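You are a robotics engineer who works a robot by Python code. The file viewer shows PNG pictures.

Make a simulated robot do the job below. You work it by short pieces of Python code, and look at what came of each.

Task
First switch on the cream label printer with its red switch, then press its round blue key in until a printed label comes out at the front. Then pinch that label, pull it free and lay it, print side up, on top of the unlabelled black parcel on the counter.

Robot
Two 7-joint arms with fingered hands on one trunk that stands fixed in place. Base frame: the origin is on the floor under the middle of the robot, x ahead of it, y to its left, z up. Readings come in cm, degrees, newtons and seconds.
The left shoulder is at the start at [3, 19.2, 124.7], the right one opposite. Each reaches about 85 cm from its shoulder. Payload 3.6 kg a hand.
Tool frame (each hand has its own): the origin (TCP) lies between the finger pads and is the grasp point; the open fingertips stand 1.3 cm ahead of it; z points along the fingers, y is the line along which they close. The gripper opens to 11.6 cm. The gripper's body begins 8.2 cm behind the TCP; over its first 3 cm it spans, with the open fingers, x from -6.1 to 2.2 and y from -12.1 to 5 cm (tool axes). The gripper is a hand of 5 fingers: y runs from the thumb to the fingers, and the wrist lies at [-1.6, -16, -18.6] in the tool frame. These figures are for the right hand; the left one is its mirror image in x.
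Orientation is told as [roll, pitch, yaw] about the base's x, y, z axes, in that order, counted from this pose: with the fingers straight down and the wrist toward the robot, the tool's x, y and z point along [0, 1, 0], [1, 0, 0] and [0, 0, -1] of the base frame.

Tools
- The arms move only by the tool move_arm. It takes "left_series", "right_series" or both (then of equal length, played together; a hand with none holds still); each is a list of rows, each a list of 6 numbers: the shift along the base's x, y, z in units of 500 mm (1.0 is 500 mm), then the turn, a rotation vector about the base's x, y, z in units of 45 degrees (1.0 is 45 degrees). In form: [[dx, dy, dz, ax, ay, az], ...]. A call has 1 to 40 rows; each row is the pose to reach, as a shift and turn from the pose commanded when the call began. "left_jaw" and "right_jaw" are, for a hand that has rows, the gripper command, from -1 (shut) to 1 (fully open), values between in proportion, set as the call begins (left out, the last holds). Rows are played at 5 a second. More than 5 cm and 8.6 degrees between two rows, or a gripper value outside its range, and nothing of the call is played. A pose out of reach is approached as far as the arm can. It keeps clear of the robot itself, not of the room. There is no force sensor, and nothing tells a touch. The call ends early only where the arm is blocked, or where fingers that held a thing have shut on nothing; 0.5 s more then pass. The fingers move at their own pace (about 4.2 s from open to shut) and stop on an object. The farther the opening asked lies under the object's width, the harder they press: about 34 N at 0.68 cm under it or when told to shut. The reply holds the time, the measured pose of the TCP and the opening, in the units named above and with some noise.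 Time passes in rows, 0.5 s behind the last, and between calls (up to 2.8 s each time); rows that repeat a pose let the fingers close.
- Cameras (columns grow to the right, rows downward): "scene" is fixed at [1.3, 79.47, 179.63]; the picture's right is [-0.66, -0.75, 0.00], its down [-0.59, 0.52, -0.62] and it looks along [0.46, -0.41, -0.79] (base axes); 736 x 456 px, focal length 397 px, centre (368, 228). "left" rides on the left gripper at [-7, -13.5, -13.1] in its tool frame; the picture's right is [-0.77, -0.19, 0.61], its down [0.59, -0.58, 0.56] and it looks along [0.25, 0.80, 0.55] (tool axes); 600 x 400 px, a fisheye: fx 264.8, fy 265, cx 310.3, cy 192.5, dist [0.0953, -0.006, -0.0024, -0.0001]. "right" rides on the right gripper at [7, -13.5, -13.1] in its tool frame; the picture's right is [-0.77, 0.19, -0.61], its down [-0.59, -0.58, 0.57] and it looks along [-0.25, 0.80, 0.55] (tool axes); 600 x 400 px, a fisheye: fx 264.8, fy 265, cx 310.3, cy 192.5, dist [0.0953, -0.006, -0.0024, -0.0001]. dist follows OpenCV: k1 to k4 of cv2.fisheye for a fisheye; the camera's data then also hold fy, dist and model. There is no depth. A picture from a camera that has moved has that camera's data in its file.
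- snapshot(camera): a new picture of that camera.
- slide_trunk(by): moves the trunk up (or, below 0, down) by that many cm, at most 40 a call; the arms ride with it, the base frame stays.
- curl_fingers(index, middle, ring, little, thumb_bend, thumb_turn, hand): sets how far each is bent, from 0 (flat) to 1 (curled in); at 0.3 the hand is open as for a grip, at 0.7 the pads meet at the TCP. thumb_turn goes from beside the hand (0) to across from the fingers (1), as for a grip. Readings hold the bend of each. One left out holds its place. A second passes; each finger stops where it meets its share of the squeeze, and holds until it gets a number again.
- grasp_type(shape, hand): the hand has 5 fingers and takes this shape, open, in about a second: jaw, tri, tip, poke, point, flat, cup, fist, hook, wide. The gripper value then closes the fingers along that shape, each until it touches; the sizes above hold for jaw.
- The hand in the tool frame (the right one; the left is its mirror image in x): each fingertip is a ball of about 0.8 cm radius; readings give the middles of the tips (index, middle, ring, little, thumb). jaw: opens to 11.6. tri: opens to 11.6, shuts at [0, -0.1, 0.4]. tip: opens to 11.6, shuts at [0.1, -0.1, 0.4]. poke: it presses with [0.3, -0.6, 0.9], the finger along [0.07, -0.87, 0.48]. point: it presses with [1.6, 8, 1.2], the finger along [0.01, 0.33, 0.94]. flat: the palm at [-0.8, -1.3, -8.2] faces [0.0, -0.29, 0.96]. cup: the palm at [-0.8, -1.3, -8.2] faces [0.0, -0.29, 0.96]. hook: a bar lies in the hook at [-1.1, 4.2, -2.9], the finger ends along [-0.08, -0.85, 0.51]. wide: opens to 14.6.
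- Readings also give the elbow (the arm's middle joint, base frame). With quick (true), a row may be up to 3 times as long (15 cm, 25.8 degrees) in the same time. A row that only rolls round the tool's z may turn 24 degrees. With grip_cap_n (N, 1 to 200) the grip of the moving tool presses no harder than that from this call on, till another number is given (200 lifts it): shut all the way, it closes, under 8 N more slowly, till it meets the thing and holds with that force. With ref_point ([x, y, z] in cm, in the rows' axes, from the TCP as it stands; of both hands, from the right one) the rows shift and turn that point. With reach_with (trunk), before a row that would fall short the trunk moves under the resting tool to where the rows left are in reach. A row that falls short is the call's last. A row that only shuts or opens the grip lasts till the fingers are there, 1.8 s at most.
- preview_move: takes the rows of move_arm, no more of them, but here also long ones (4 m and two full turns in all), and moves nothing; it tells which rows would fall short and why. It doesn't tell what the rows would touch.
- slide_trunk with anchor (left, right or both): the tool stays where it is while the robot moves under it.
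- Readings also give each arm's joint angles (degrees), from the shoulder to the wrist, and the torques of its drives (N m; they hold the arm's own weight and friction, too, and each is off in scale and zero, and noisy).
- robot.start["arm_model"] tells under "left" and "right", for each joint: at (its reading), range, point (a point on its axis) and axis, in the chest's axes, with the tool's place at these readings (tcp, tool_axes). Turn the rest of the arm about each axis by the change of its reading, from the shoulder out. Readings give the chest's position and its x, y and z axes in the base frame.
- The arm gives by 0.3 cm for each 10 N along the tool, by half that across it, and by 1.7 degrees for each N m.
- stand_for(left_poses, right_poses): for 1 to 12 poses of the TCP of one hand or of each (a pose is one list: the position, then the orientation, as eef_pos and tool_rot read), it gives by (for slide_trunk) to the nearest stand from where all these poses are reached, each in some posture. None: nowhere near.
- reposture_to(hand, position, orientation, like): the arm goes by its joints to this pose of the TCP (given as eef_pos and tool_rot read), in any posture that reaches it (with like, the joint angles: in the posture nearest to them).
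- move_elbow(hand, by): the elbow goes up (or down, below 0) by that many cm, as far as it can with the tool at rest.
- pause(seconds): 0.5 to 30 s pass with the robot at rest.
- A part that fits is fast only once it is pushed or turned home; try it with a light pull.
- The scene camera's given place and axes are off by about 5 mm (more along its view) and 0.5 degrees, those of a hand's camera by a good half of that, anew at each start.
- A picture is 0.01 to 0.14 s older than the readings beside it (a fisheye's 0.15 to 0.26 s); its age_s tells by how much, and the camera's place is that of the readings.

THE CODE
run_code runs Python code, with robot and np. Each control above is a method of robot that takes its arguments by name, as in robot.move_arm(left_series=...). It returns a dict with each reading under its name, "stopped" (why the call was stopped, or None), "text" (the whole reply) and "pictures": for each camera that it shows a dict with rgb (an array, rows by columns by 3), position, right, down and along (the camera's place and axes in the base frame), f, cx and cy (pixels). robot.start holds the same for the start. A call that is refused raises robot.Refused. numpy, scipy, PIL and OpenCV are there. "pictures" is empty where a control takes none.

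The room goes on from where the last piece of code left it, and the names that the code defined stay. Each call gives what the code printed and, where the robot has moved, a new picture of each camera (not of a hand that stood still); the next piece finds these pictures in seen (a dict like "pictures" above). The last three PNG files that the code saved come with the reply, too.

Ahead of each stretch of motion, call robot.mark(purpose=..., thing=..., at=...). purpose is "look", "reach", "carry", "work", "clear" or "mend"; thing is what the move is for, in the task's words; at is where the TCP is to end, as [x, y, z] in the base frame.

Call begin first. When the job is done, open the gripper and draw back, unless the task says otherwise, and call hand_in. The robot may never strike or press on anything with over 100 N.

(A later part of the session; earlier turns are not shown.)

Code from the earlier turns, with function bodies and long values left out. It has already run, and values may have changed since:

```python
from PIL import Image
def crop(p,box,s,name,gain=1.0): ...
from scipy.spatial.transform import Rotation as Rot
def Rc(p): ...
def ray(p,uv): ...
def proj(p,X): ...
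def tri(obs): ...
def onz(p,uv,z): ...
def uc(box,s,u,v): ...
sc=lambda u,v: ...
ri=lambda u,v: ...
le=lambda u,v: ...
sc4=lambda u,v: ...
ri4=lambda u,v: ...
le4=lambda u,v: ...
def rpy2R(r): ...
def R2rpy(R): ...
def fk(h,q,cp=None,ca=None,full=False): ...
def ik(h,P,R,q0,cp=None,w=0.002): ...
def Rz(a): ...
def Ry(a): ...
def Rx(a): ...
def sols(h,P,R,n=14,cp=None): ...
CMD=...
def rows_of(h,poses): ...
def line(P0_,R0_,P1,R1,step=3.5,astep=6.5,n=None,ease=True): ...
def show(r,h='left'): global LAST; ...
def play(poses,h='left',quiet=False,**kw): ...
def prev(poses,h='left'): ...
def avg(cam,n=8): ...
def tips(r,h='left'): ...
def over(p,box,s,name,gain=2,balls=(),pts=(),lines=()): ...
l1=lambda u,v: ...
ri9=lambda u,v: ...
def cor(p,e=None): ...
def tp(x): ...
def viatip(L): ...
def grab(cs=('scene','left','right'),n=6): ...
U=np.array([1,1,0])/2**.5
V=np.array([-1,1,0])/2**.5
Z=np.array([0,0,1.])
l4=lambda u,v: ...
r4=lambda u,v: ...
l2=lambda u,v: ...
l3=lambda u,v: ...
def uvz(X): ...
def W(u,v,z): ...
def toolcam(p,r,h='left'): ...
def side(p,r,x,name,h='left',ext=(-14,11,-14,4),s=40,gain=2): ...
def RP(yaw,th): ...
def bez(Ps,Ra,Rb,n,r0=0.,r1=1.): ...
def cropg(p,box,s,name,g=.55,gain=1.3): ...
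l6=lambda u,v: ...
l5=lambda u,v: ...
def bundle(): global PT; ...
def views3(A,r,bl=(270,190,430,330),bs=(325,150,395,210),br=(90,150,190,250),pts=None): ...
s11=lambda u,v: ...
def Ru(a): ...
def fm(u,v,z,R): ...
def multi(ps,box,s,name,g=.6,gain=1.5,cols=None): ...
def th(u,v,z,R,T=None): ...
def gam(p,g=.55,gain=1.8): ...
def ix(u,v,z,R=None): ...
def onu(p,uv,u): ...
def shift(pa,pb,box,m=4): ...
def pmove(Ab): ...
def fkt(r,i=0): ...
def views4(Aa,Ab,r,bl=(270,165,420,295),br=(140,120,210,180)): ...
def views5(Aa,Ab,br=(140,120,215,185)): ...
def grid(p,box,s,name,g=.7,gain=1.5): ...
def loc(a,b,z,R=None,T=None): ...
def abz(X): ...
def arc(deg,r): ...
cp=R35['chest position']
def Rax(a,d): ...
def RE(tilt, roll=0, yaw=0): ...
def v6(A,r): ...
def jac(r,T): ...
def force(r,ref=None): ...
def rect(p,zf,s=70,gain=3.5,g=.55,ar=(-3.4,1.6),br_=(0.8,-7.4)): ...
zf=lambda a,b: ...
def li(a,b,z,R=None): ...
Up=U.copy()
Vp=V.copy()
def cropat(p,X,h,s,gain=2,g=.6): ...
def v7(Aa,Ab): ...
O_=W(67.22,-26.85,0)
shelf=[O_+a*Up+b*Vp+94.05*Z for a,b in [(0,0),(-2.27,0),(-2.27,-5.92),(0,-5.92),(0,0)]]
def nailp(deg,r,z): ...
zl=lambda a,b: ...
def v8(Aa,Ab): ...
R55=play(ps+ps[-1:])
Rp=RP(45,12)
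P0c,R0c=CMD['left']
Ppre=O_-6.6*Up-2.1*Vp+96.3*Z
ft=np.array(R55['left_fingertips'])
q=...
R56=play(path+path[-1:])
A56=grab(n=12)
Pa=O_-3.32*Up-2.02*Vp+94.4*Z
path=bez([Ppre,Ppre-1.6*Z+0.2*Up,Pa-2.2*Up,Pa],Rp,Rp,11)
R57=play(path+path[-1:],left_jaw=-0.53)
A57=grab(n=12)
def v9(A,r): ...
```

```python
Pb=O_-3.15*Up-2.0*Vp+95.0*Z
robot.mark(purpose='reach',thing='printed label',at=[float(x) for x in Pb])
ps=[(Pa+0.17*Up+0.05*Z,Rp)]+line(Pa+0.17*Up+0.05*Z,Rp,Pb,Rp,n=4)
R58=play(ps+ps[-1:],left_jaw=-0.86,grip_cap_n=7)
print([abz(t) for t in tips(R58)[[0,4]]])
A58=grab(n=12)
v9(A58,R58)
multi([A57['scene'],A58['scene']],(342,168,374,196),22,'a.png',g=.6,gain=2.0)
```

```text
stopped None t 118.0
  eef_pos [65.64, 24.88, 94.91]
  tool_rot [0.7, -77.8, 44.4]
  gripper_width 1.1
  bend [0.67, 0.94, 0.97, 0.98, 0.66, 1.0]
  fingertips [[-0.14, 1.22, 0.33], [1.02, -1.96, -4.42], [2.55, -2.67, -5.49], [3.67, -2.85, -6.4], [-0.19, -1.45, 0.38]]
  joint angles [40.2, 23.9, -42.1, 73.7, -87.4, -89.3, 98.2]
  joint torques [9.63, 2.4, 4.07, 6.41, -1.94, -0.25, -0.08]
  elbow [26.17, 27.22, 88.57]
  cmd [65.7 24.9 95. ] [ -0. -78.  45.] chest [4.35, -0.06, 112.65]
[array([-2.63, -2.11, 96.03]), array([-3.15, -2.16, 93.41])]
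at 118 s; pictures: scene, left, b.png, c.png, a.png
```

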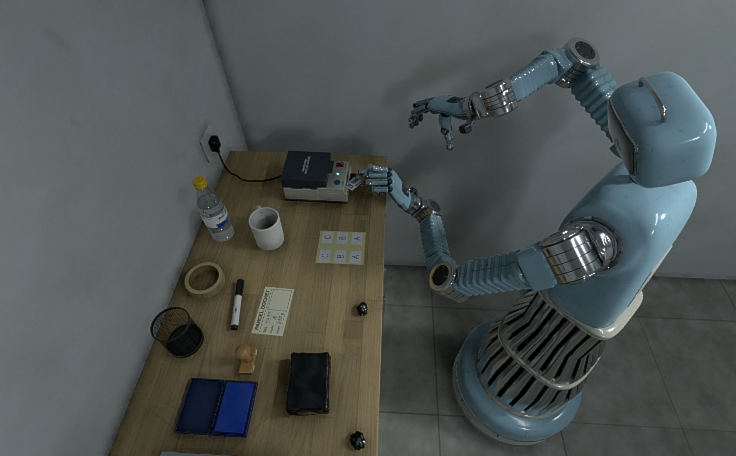

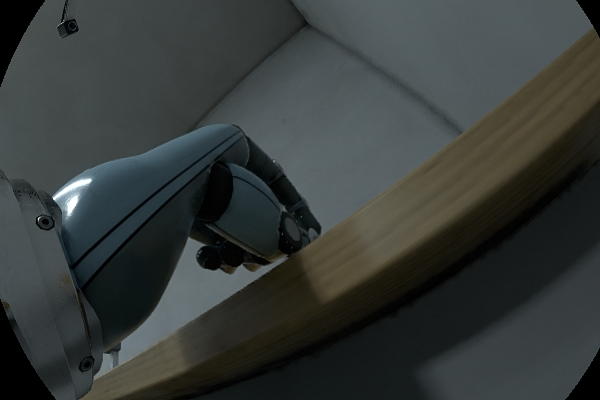

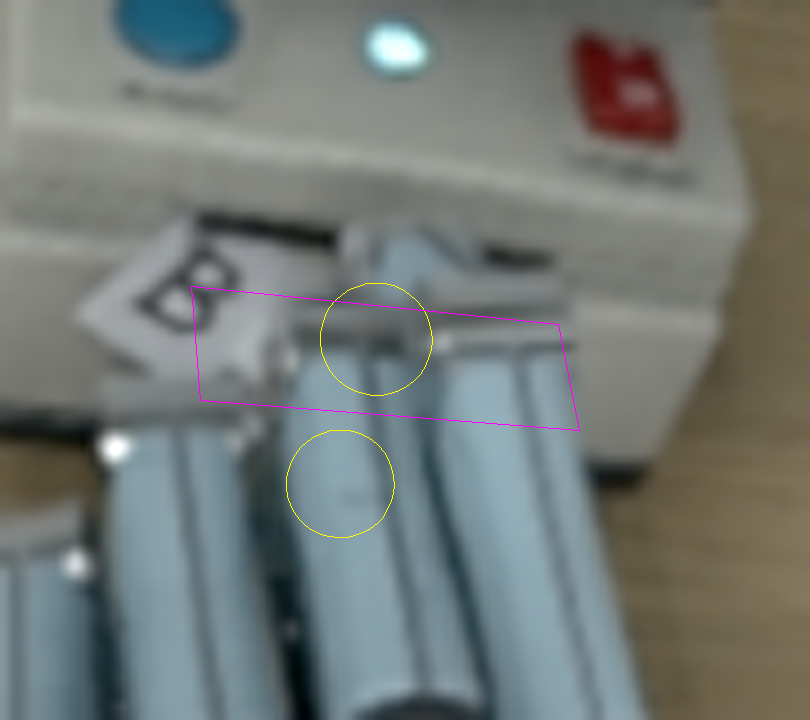

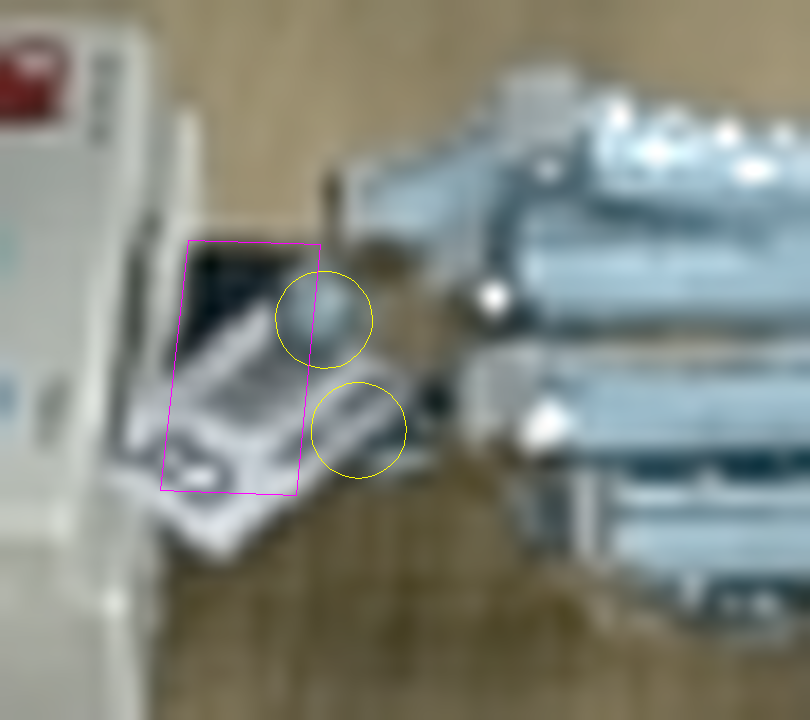

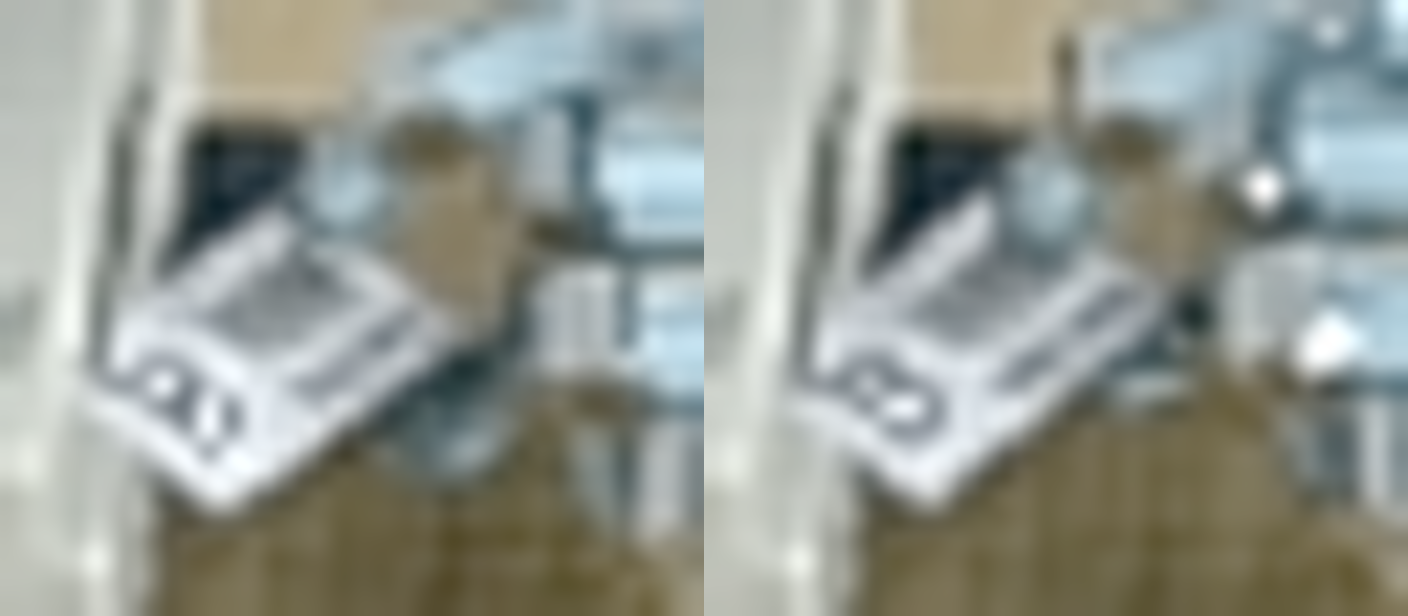

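```python
Pb2=Pb+0.04*Vp+0.08*Z
R59=play([(Pb2,Rp)]*4,left_jaw=-1,grip_cap_n=8)
print([abz(t) for t in tips(R59)[[0,4]]])
A59=grab(n=12)
v9(A59,R59)
multi([A58['scene'],A59['scene']],(342,168,374,196),22,'a.png',g=.6,gain=2.0)
```

```text
stopped None t 119.7
  eef_pos [65.6, 24.83, 94.98]
  tool_rot [0.7, -77.8, 44.4]
  gripper_width 0.0
  bend [0.71, 0.93, 0.99, 1.0, 0.7, 1.0]
  fingertips [[-0.29, 0.55, 0.37], [1.02, -1.96, -4.42], [2.49, -2.67, -5.91], [3.7, -2.79, -6.66], [-0.29, -0.76, 0.33]]
  joint angles [40.1, 24.1, -42.1, 73.9, -87.3, -89.3, 98.1]
  joint torques [9.24, 2.35, 4.09, 6.45, -1.82, -0.21, -0.06]
  elbow [25.87, 27.45, 88.56]
  cmd [65.68 24.93 95.08] [ -0. -78.  45.] chest [4.35, -0.06, 112.65]
[array([-2.8 , -2.27, 95.44]), array([-3.11, -2.27, 94.17])]
at 120 s; pictures: scene, left, b.png, c.png, a.png
```

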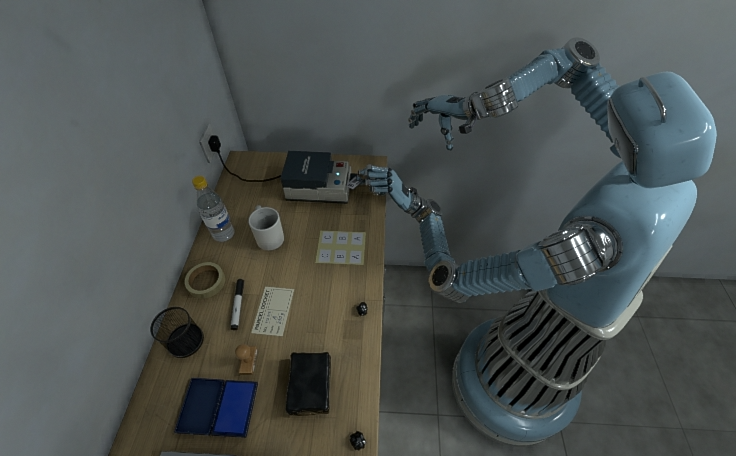

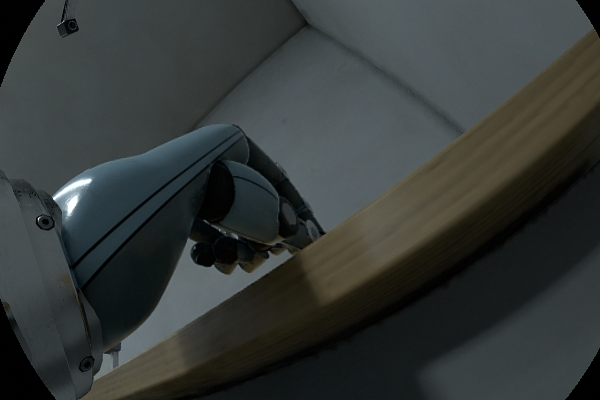

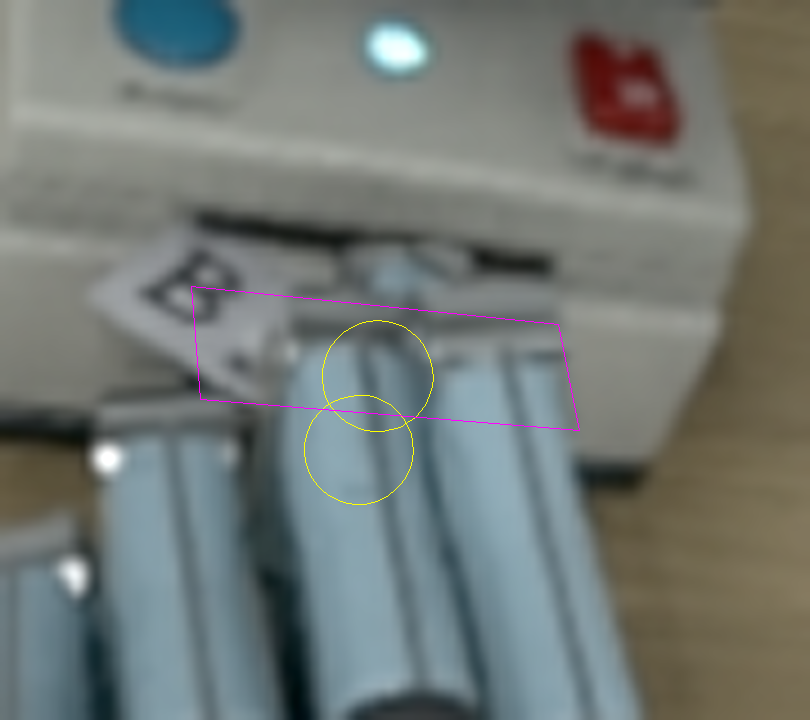

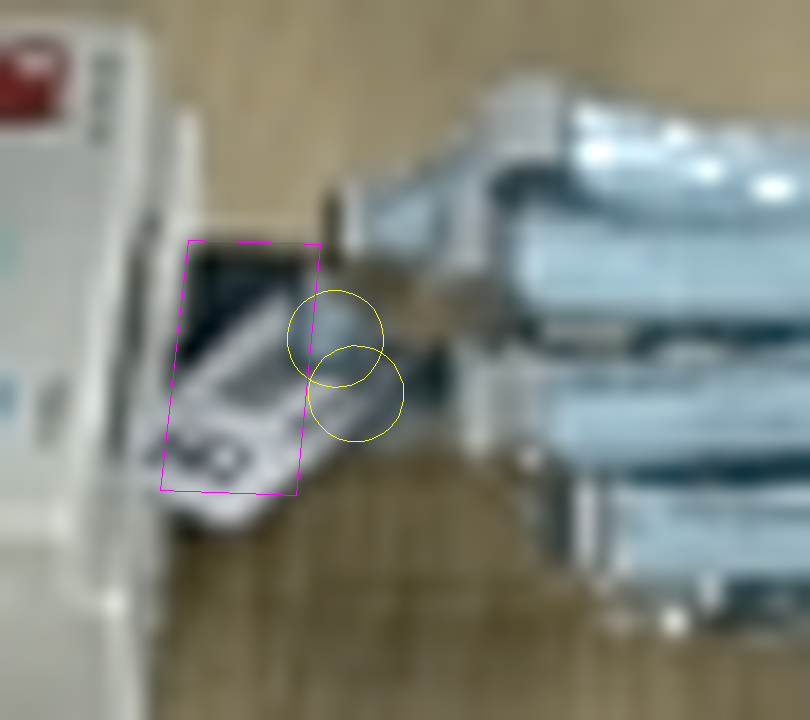

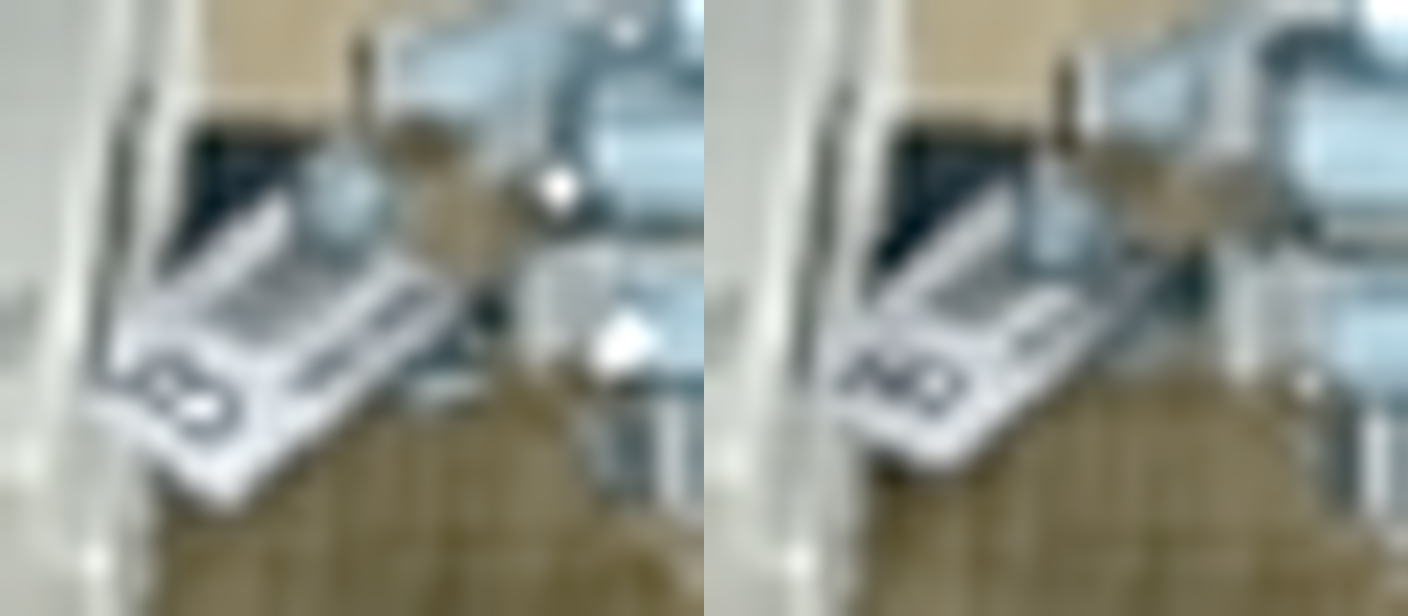

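```python
Pc=Pb2-1.2*Up-0.25*Vp+0.2*Z
robot.mark(purpose='work',thing='printed label',at=[float(x) for x in Pc])
ps=line(Pb2,Rp,Pc,Rp,n=4)
R60=play(ps+ps[-1:])
print([abz(t) for t in tips(R60)[[0,4]]])
A60=grab(n=12)
v9(A60,R60)
multi([A59['scene'],A60['scene']],(342,168,378,196),20,'c.png',g=.6,gain=2.0)
```

```text
stopped None t 120.8
  eef_pos [64.9, 23.77, 95.17]
  tool_rot [0.7, -77.8, 44.3]
  gripper_width 0.0
  bend [0.71, 0.93, 1.0, 1.0, 0.7, 1.0]
  fingertips [[-0.15, 0.51, 0.51], [1.02, -1.96, -4.42], [2.54, -2.54, -6.43], [3.84, -2.49, -7.14], [-0.29, -0.76, 0.33]]
  joint angles [39.5, 23.6, -42.5, 75.9, -87.9, -90.0, 96.1]
  joint torques [9.03, 1.89, 4.39, 6.29, -1.95, -0.2, -0.07]
  elbow [26.1, 27.13, 88.74]
  cmd [65.   23.91 95.28] [ -0. -78.  45.] chest [4.35, -0.06, 112.65]
[array([-3.91, -2.38, 95.56]), array([-4.36, -2.52, 94.36])]
at 121 s; pictures: scene, left, a.png, b.png, c.png
```

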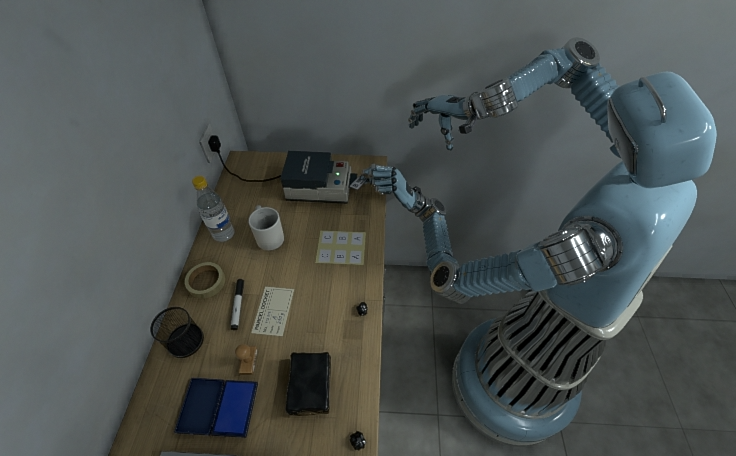

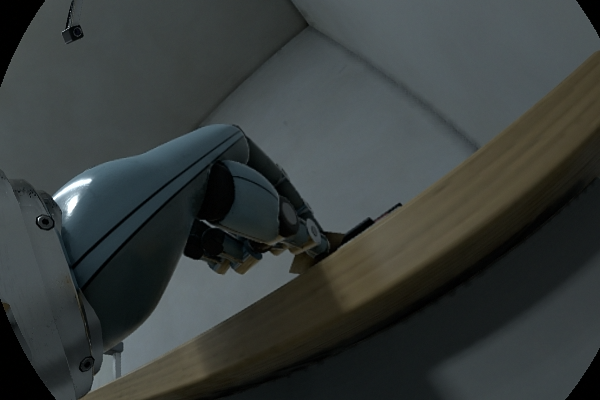

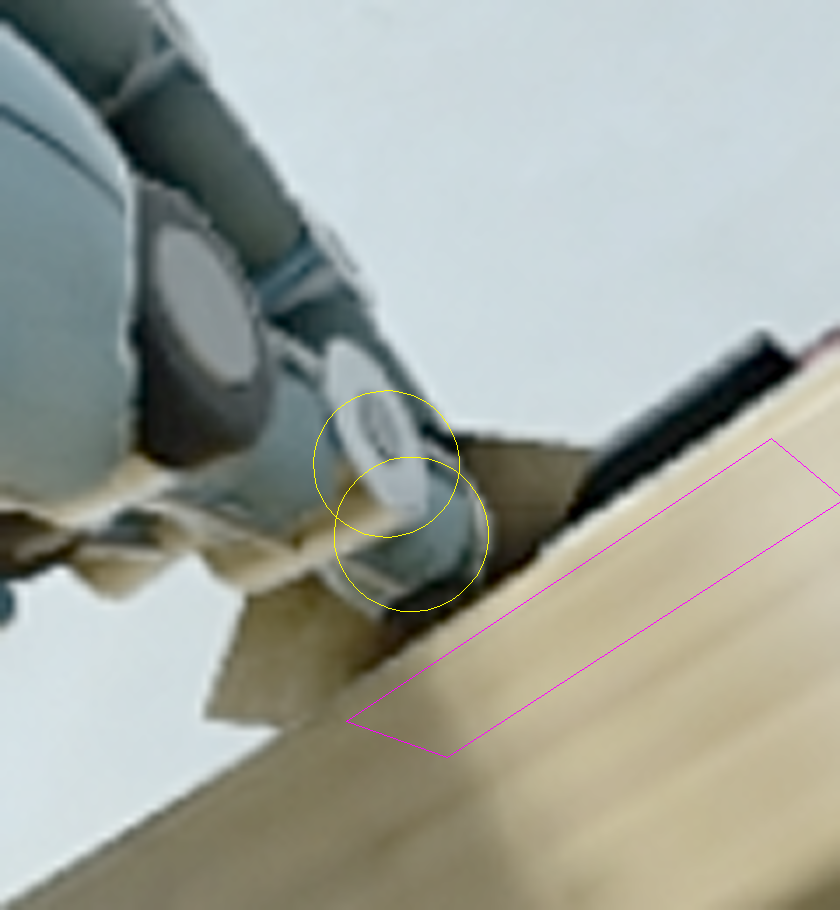

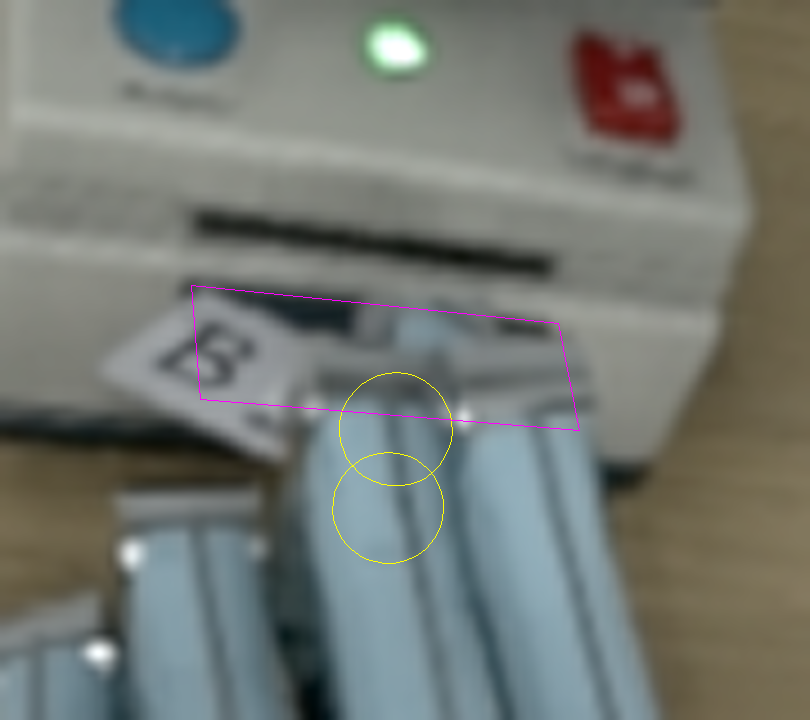

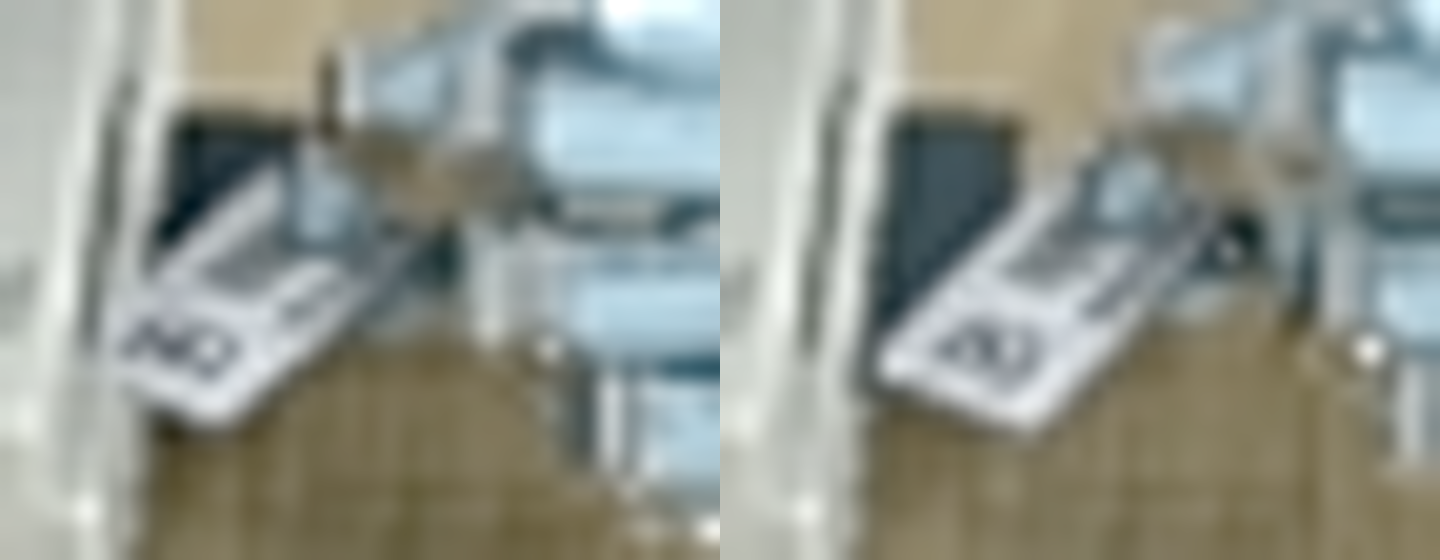

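```python
ps_=cor(A60['scene'])
over(gam(A60['scene'],.55,2.4),(270,335,345,430),10,'a.png',gain=1)
pl,pr=cor(A60['left']),cor(A60['right'])
Pt=np.array(R60['left_eef_pos']);Rt=rpy2R(R60['left_tool_rot'])
for nm,o in [('NL',[(pl,uc((260,170),7,203,717)),(pr,uc((115,110),9,100,369)),(ps_,uc((342,168),20,1035-720,437))]),
             ('FL',[(pr,uc((115,110),9,203,288)),(ps_,uc((342,168),20,870-720,372))]),
             ('FR',[(pl,uc((260,170),7,594,449)),(ps_,uc((342,168),20,1100-720,145))])]:
    X,e=tri(o);print(nm,abz(X),(X-Pt)@Rt,e)
for z in (94,94.5,95):
    print([uvz(onz(ps_,c,z))[:2] for c in [(291.6,352.6),(328.4,352.1),(325.9,409.6),(285.9,410.9)]])
```

```text
NL [-2.65  1.6  94.92] [3.83 0.14 1.88] [-0.16  0.12  0.14  0.1  -0.43 -0.45]
FL [-0.17 -0.15 94.19] [ 2.08 -0.05  4.46] [-0.01  0.01 -0.02 -0.04]
FR [-3.31 -4.41 94.59] [-2.17 -0.31  1.3 ] [ 0.03 -0.16 -0.16  0.63]
[array([75.7 , 24.09]), array([67.6 , 23.58]), array([66.79, 35.43]), array([74.84, 36.06])]
[array([75.6 , 24.27]), array([67.54, 23.77]), array([66.73, 35.54]), array([74.73, 36.18])]
[array([75.49, 24.45]), array([67.48, 23.96]), array([66.67, 35.66]), array([74.63, 36.29])]
at 121 s; pictures: a.png
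```

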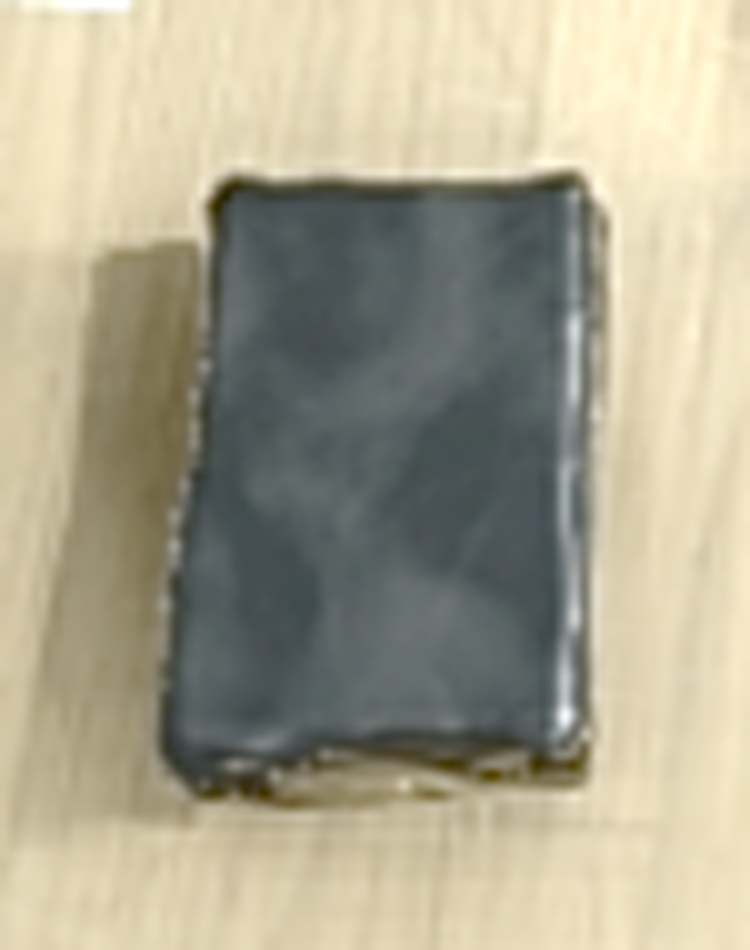

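```python
LAB=np.array([[3.83,0.14,1.88],[2.08,-0.05,4.46],[-2.1,-0.3,1.6],[-0.35,-0.12,-1.0]]);PIN=np.array([-0.25,-0.12,0.4])
def RL(psi,th=42,roll=12): return RP(psi,th)@Rax([0,0,1],-roll)
for psi in (65,75,84):
    R=RL(psi);d=R@(LAB[1]-PIN+np.array([0,.9,0]));print(psi,R[2],np.degrees(np.arctan2(d[1],d[0]))+25.5)
Rl=RL(74)
Cp=W(71.1,30.05,0);eL=np.array([np.cos(np.radians(139)),np.sin(np.radians(139)),0]);eS=np.array([np.cos(np.radians(49)),np.sin(np.radians(49)),0])
FLt=Cp+3.0*eL+1.7*eS
Phov=FLt+97.3*Z-Rl@LAB[1]
P0c,R0c=CMD['left']
print(Phov,uvz(Phov))
Pm=P0c+4.5*Z-1.5*U
path=bez([P0c,Pm+2*Z,Pm+8*V+3*Z,W(66,10,104),Phov+2*Z-2*U-3*V,Phov],R0c,Rl,32,r0=0.25,r1=1.0)
print(max(np.linalg.norm(path[i+1][0]-path[i][0]) for i in range(len(path)-1)))
prev(path)
q=np.array(R60['left_joint angles'])
for P,R in path[1::2]:
    q,e=ik('left',P,R,q,cp)
    pts=fk('left',q,cp,full=True)[2]
    print(q.round(),round(e,2),uvz(P).round(1),'cam',uvz(P+R@np.array([-7,-13.5,-13.1])).round(1),'heel',uvz(P+R@np.array([0,-12.1,-10])).round(1),'el',pts[3].round())
```

```text
65 [-0.15  0.73 -0.67] 127.2024835807529
75 [-0.15  0.73 -0.67] 137.2024835807529
84 [-0.15  0.73 -0.67] 146.2024835807529
[ 29.    71.34 100.64] [ 70.95  29.94 100.64]
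4.3164159351370515
every row is in reach
left fingertips at the last pose, as now bent (base frame): [[29.2, 72.0, 100.7], [27.1, 66.9, 102.0], [25.1, 65.3, 102.8], [23.8, 64.9, 103.0], [29.2, 71.0, 99.9]]
[ 36.  23. -44.  75. -88. -90.  97.] 0.0 [ 62.8 -29.   95.6] cam [ 47.2 -36.   85.2] heel [ 50.5 -29.   85.9] el [26. 27. 89.]
[ 36.  23. -44.  78. -87. -90.  95.] 0.0 [ 62.6 -28.9  96.6] cam [ 47.  -35.9  86.1] heel [ 50.3 -28.9  86.8] el [26. 28. 89.]
[ 35.  25. -43.  82. -87. -90.  92.] 0.0 [ 62.3 -28.3  97.9] cam [ 46.7 -35.3  87.4] heel [ 50.  -28.3  88.1] el [26. 28. 89.]
[ 33.  27. -42.  88. -86. -89.  89.] 0.0 [ 62.2 -26.7  99.2] cam [ 46.5 -33.7  88.7] heel [ 49.9 -26.7  89.5] el [25. 30. 89.]
[ 30.  31. -41.  96. -85. -89.  86.] 0.0 [ 62.2 -23.6 100.5] cam [ 46.6 -30.8  90.2] heel [ 49.8 -23.8  90.8] el [23. 32. 89.]
[ 24.  36. -37. 105. -82. -90.  83.] 0.0 [ 62.6 -18.6 101.5] cam [ 46.9 -26.5  91.7] heel [ 50.  -19.4  92.2] el [20. 35. 89.]
[ 17.  43. -32. 115. -79. -92.  82.] 0.0 [ 63.3 -11.8 102.2] cam [ 47.7 -20.8  93.3] heel [ 50.4 -13.5  93.4] el [16. 39. 90.]
[  6.  50. -23. 123. -73. -93.  84.] 0.0 [ 64.3  -3.8 102.7] cam [ 48.9 -13.9  94.8] heel [51.2 -6.5 94.6] el [11. 42. 92.]
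[ -7.  56. -11. 128. -65. -93.  89.] 0.0 [ 65.6   4.8 102.8] cam [50.5 -6.7 96.2] heel [52.2  0.9 95.6] el [ 5. 45. 94.]
[-20.  58.   3. 129. -56. -90.  95.] 0.0 [ 66.9  12.8 102.7] cam [52.4 -0.  97.4] heel [53.5  7.6 96.4] el [-0. 46. 97.]
[-28.  58.  15. 128. -48. -86.  98.] 0.0 [ 68.1  19.4 102.4] cam [54.3  5.4 98.4] heel [54.8 13.1 97.1] el [-4. 46. 99.]
[-32.  57.  22. 125. -42. -83.  99.] 0.0 [ 69.1  24.3 102. ] cam [56.1  9.2 99.3] heel [56.  16.9 97.6] el [ -6.  45. 100.]
[-33.  57.  26. 122. -36. -83.  98.] 0.0 [ 69.9  27.4 101.5] cam [57.8 11.5 99.9] heel [57.1 19.  98. ] el [ -6.  45. 100.]
[-33.  58.  28. 120. -32. -83.  96.] 0.0 [ 70.5  29.  101.1] cam [ 59.1  12.6 100.3] heel [58.  20.  98.3] el [ -6.  46. 100.]
[-31.  58.  28. 119. -30. -85.  95.] 0.0 [ 70.8  29.8 100.8] cam [ 59.9  12.9 100.6] heel [58.5 20.3 98.5] el [ -5.  46. 100.]
[-31.  58.  28. 119. -29. -85.  94.] 0.0 [ 71.   29.9 100.6] cam [ 60.2  13.  100.7] heel [58.7 20.3 98.5] el [ -5.  46. 100.]
at 121 s; pictures: scene
```

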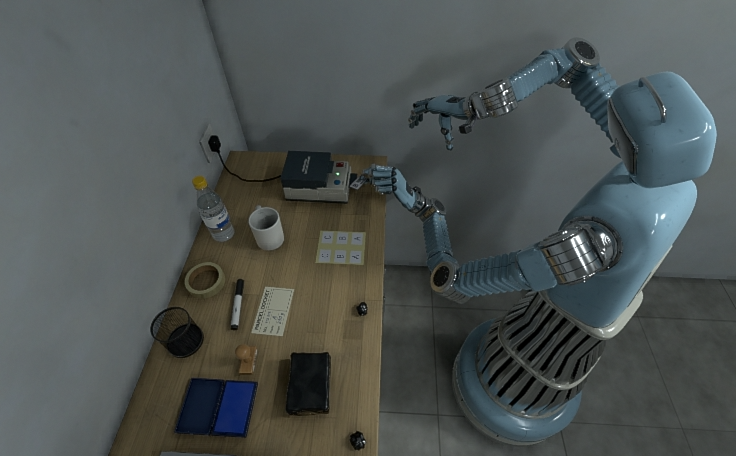

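```python
robot.mark(purpose='carry',thing='printed label',at=[float(x) for x in Phov])
R61=play(path+path[-1:])
A61=grab(('scene','left'),n=12)
Pt=np.array(R61['left_eef_pos']);Rt=rpy2R(R61['left_tool_rot'])
labw=[Pt+Rt@c for c in LAB[[0,1,2,3,0]]]
def ptop(z): return [onz(cor(A60['scene']),c,z) for c in [(291.6,352.6),(328.4,352.1),(327.5,409.6),(285.9,410.9),(291.6,352.6)]]
over(gam(A61['left'],.6,1.8),(220,170,460,390),5,'a.png',gain=1,lines=[labw,ptop(95)])
over(gam(A61['scene'],.6,2.0),(270,325,370,430),9,'b.png',gain=1,lines=[labw])
```

```text
stopped None t 127.5
  eef_pos [28.91, 71.36, 100.64]
  tool_rot [-12.7, -46.6, 91.2]
  gripper_width 0.0
  bend [0.71, 0.94, 1.0, 1.0, 0.69, 1.0]
  fingertips [[-0.15, 0.51, 0.51], [1.0, -2.41, -4.25], [2.54, -2.54, -6.43], [3.84, -2.49, -7.14], [-0.13, -0.6, 0.23]]
  joint angles [-30.9, 61.0, 29.9, 119.2, -26.9, -86.9, 98.1]
  joint torques [-0.48, 7.34, 6.92, 3.9, -2.38, 0.03, -0.15]
  elbow [-5.26, 46.5, 101.78]
  cmd [ 29.    71.34 100.64] [-13.   -46.63  91.62] chest [4.34, -0.03, 112.67]
at 128 s; pictures: scene, left, a.png, b.png
```

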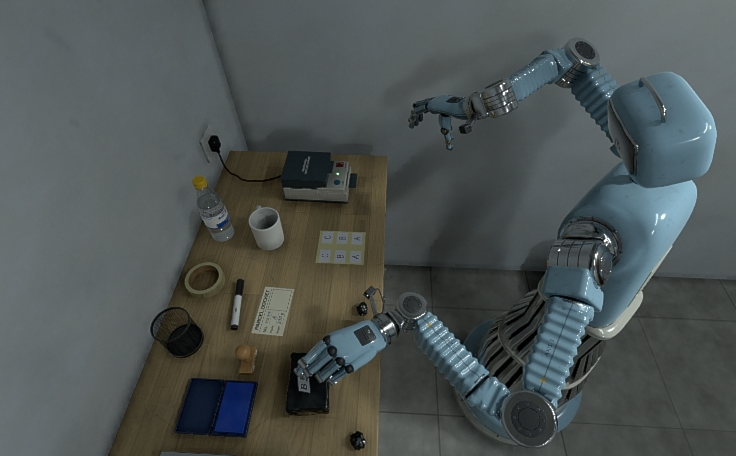

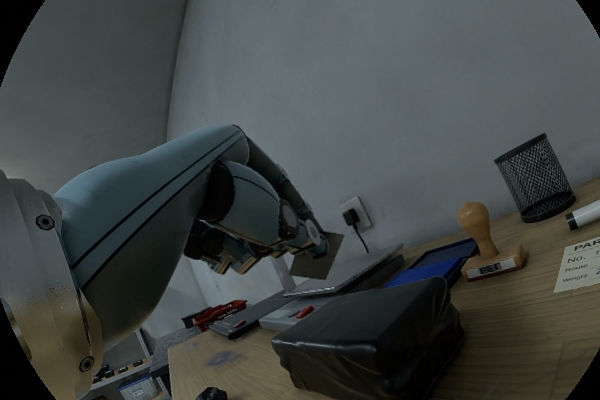

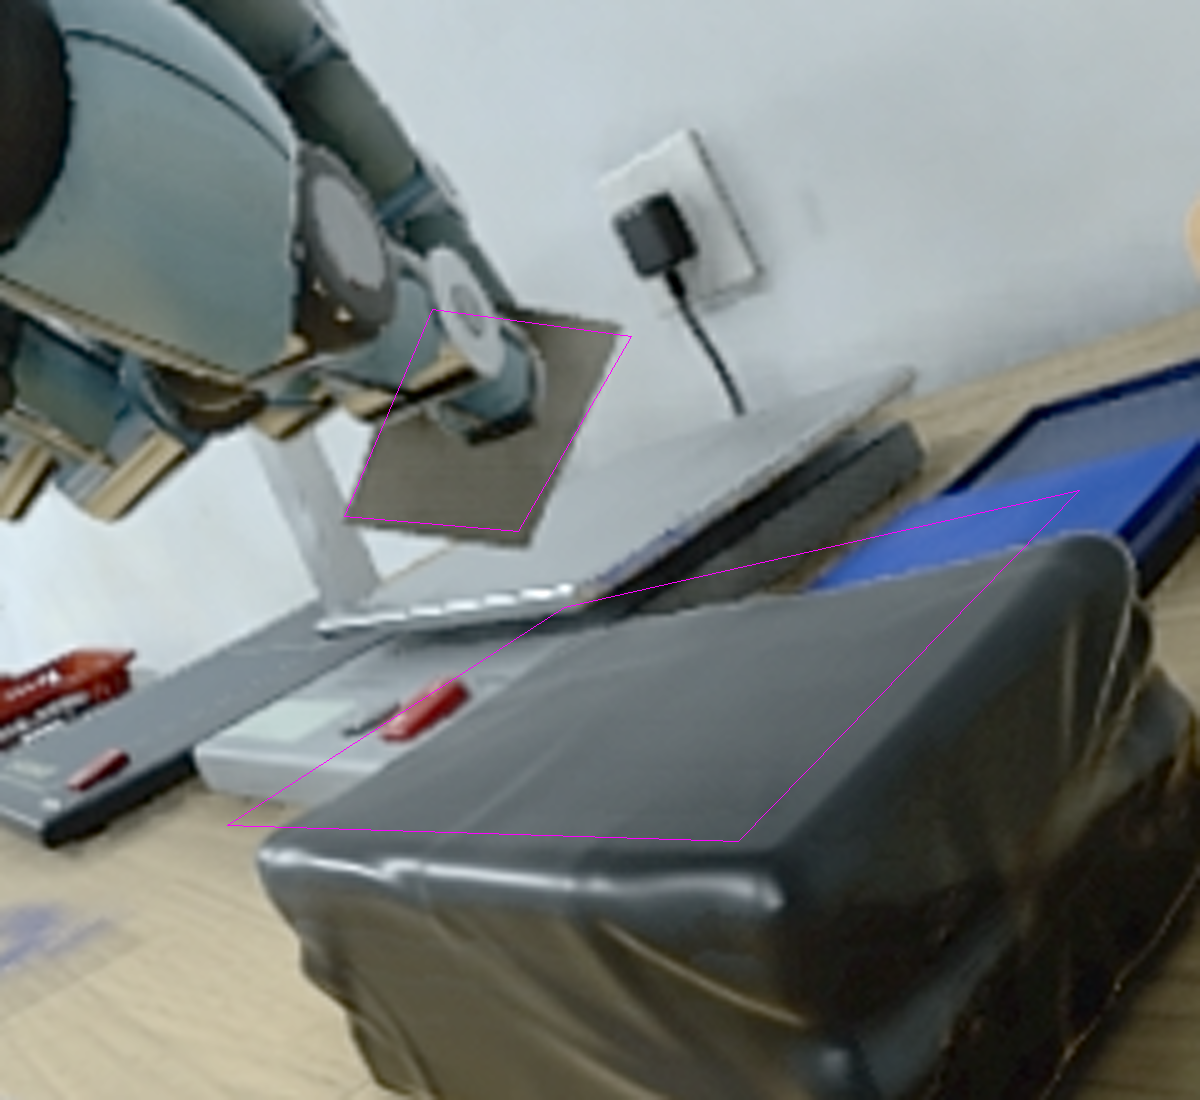

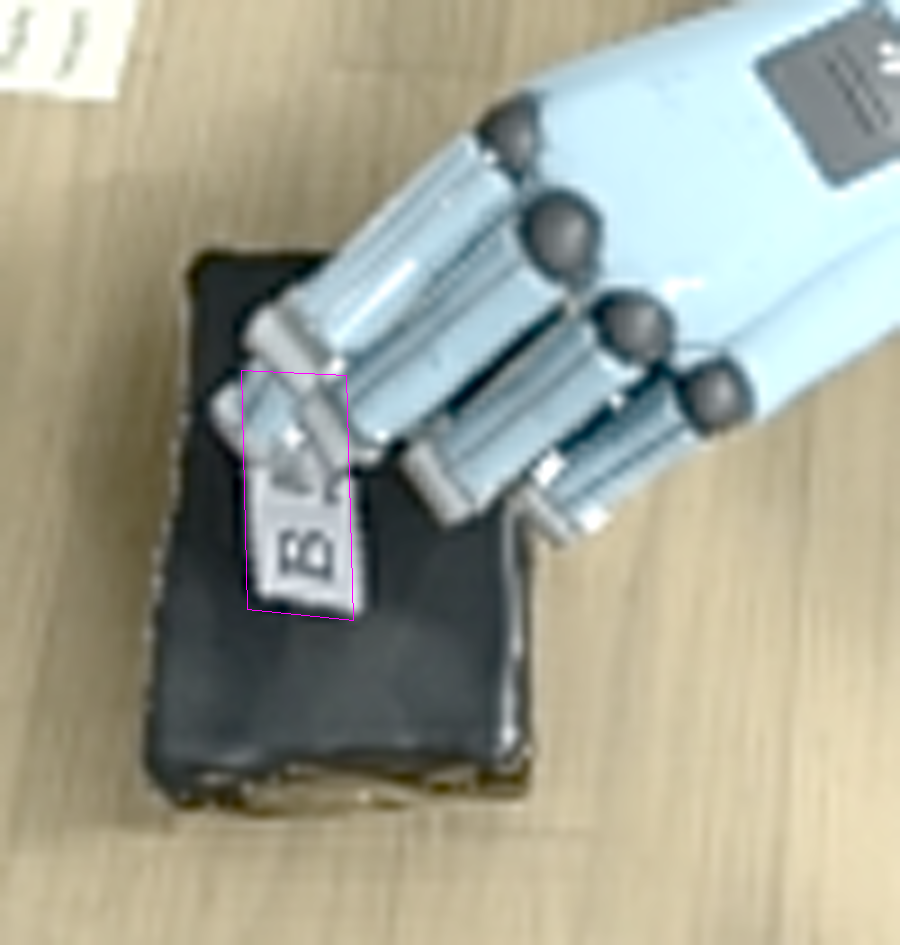

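```python
pl,ps_=cor(A61['left']),cor(A61['scene'])
for nm,a,b in [('FL',(528,547),(257,597)),('NL',(343,521),(364,617))]:
    X,e=tri([(pl,uc((220,170),5,*a)),(ps_,uc((270,325),9,*b))]);print(nm,uvz(X),(X-Pt)@Rt,e)
    if nm=='FL':FLw=X
c=ptop(94.4)
for px,(p,q_) in [((400,752),(c[2],c[3])),((480,695),(c[2],c[3])),((800,593),(c[3],c[0])),((680,612),(c[3],c[0])),((950,562),(c[3],c[0]))]:
    o,d=ray(pl,uc((220,170),5,*px));n=np.cross(q_-p,Z);n/=np.linalg.norm(n);n*=np.sign(n@d)
    t=((p-0.4*n-o)@n)/(d@n);print(uvz(o+t*d))
print(uvz(onz(pl,(300,385),89.7)))
```

```text
FL [72.39 32.93 97.04] [ 1.96 -0.47  4.43] [ 0.05 -0.04  0.12  0.09]
NL [69.78 33.67 98.85] [ 3.82 -0.03  1.78] [-0.17  0.14 -0.44 -0.25]
[69.65 35.35 94.6 ]
[71.65 35.51 94.65]
[74.81 29.87 94.51]
[74.6  32.79 94.58]
[75.03 26.79 94.51]
[66.89 35.21 89.7 ]
at 128 s; pictures: none, as the robot has not moved
```

```python
Pd=Phov-2.5*Z+0.5*V+0.25*U
robot.mark(purpose='carry',thing='printed label',at=[float(x) for x in Pd])
ps=line(Phov,Rl,Pd,Rl,n=6)
play(ps,quiet=True)
R62=play([(Pd,Rl)]*2,left_jaw=-0.8)
A62=grab(('scene','left'),n=10)
def v10(A,r):
    over(gam(A['left'],.6,1.9),(230,180,440,340),5,'a.png',gain=1)
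    over(gam(A['scene'],.6,2.0),(270,325,370,430),8,'b.png',gain=1)
    print([uvz(t) for t in tips(r)[[0,4]]])
v10(A62,R62)
```

```text
stopped None t 130.3
  eef_pos [28.76, 71.78, 98.24]
  tool_rot [-12.6, -46.6, 91.3]
  gripper_width 1.28
  bend [0.65, 0.93, 0.97, 0.97, 0.65, 1.0]
  fingertips [[-0.07, 1.53, 0.54], [1.05, -2.2, -4.24], [2.48, -2.73, -5.54], [3.68, -2.9, -6.13], [-0.17, -1.5, 0.26]]
  joint angles [-29.9, 59.7, 26.1, 116.4, -29.9, -85.3, 101.3]
  joint torques [0.29, 7.64, 6.93, 3.6, -2.33, -0.05, -0.11]
  elbow [-5.38, 46.32, 100.96]
  cmd [28.82 71.87 98.14] [-13.   -46.63  91.62] chest [4.22, -0.0, 112.75]
[array([72.21, 31.32, 99.  ]), array([70.65, 29.63, 97.  ])]
at 130 s; pictures: scene, left, a.png, b.png
```

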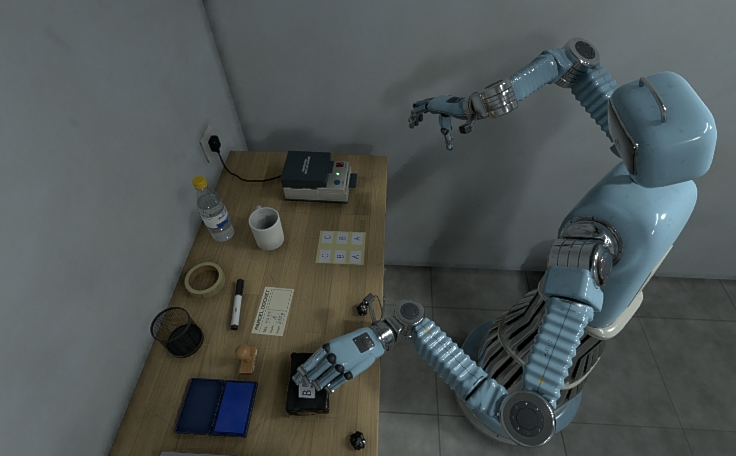

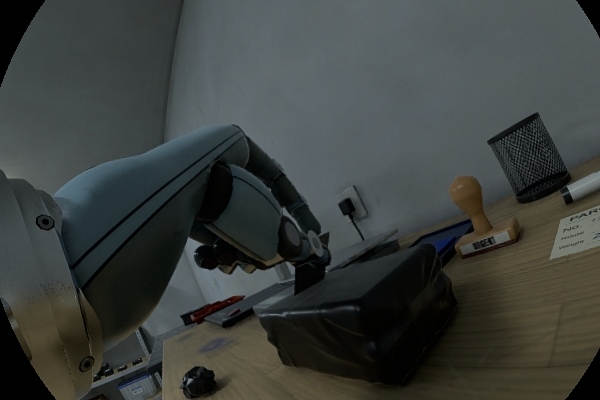

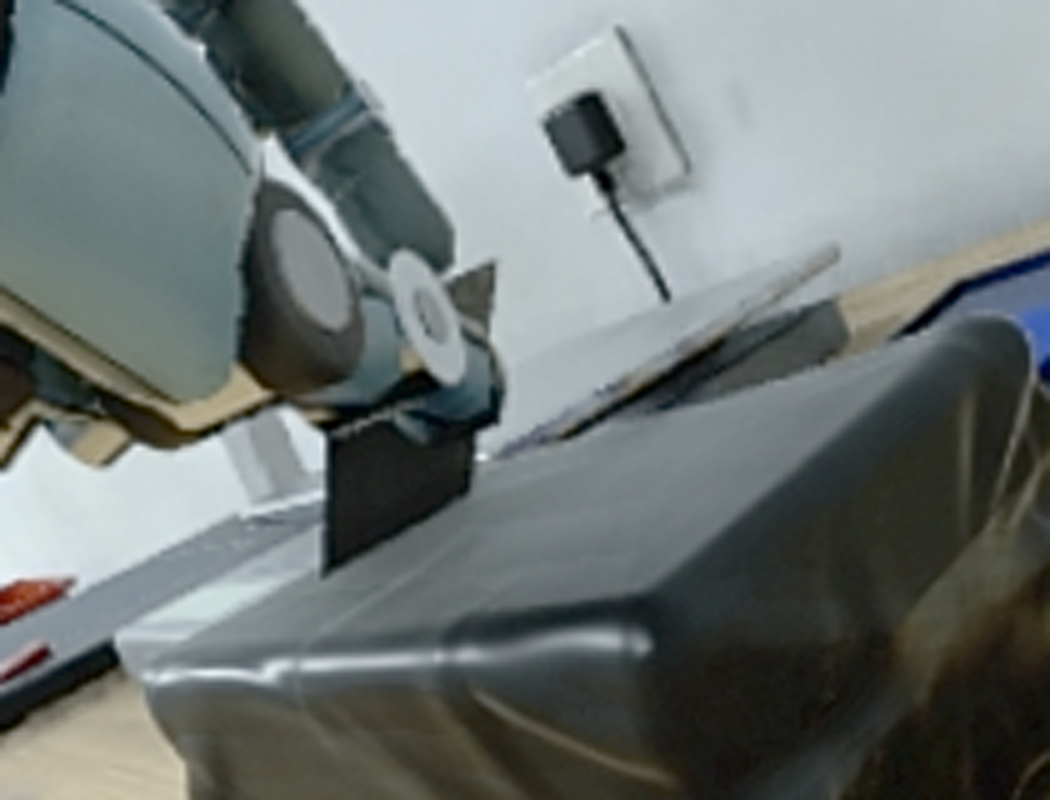

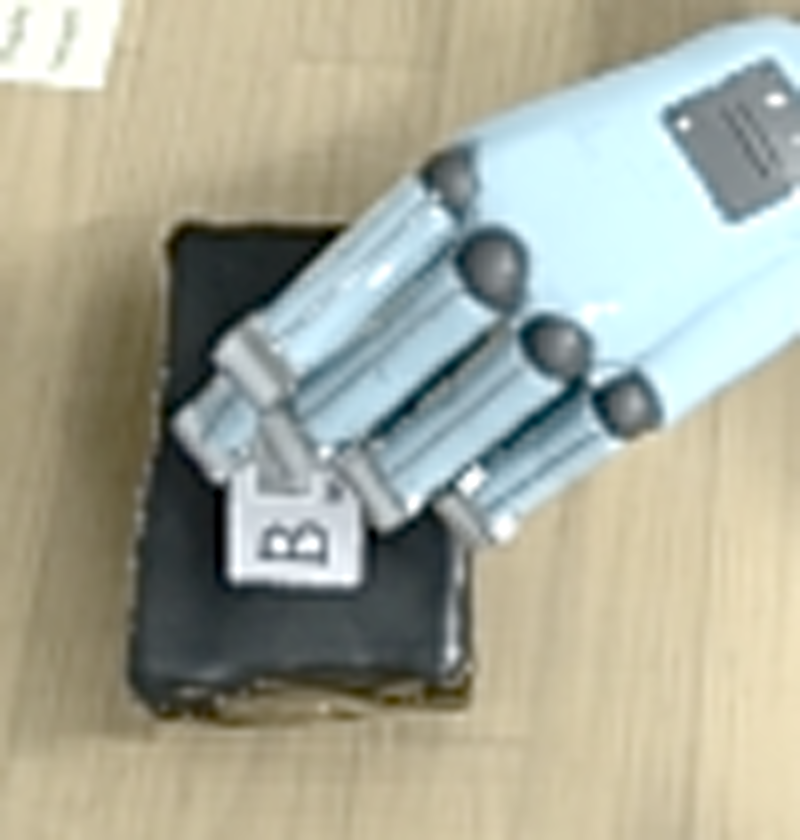

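```python
Pe=Pd-2.4*eL-0.15*Z
robot.mark(purpose='clear',thing='printed label',at=[float(x) for x in Pe])
ps=line(Pd,Rl,Pe,Rl,n=7)
R63=play(ps,left_jaw=-0.7)
A63=grab(('scene','left'),n=10)
v10(A63,R63)
```

```text
stopped None t 132.1
  eef_pos [30.49, 70.3, 97.94]
  tool_rot [-12.5, -46.6, 91.3]
  gripper_width 1.56
  bend [0.63, 0.93, 0.95, 0.96, 0.65, 1.0]
  fingertips [[0.0, 1.71, 0.49], [0.84, -2.13, -4.18], [2.51, -2.71, -5.24], [3.72, -2.8, -6.01], [0.01, -1.77, 0.33]]
  joint angles [-25.6, 60.1, 22.6, 117.1, -30.9, -88.7, 99.4]
  joint torques [0.51, 7.41, 6.74, 4.0, -2.46, -0.06, -0.13]
  elbow [-3.57, 46.47, 100.14]
  cmd [30.63 70.3  97.99] [-13.   -46.63  91.62] chest [4.23, -0.0, 112.74]
[array([72.4 , 29.18, 98.85]), array([70.64, 27.4 , 96.43])]
at 132 s; pictures: scene, left, a.png, b.png
```

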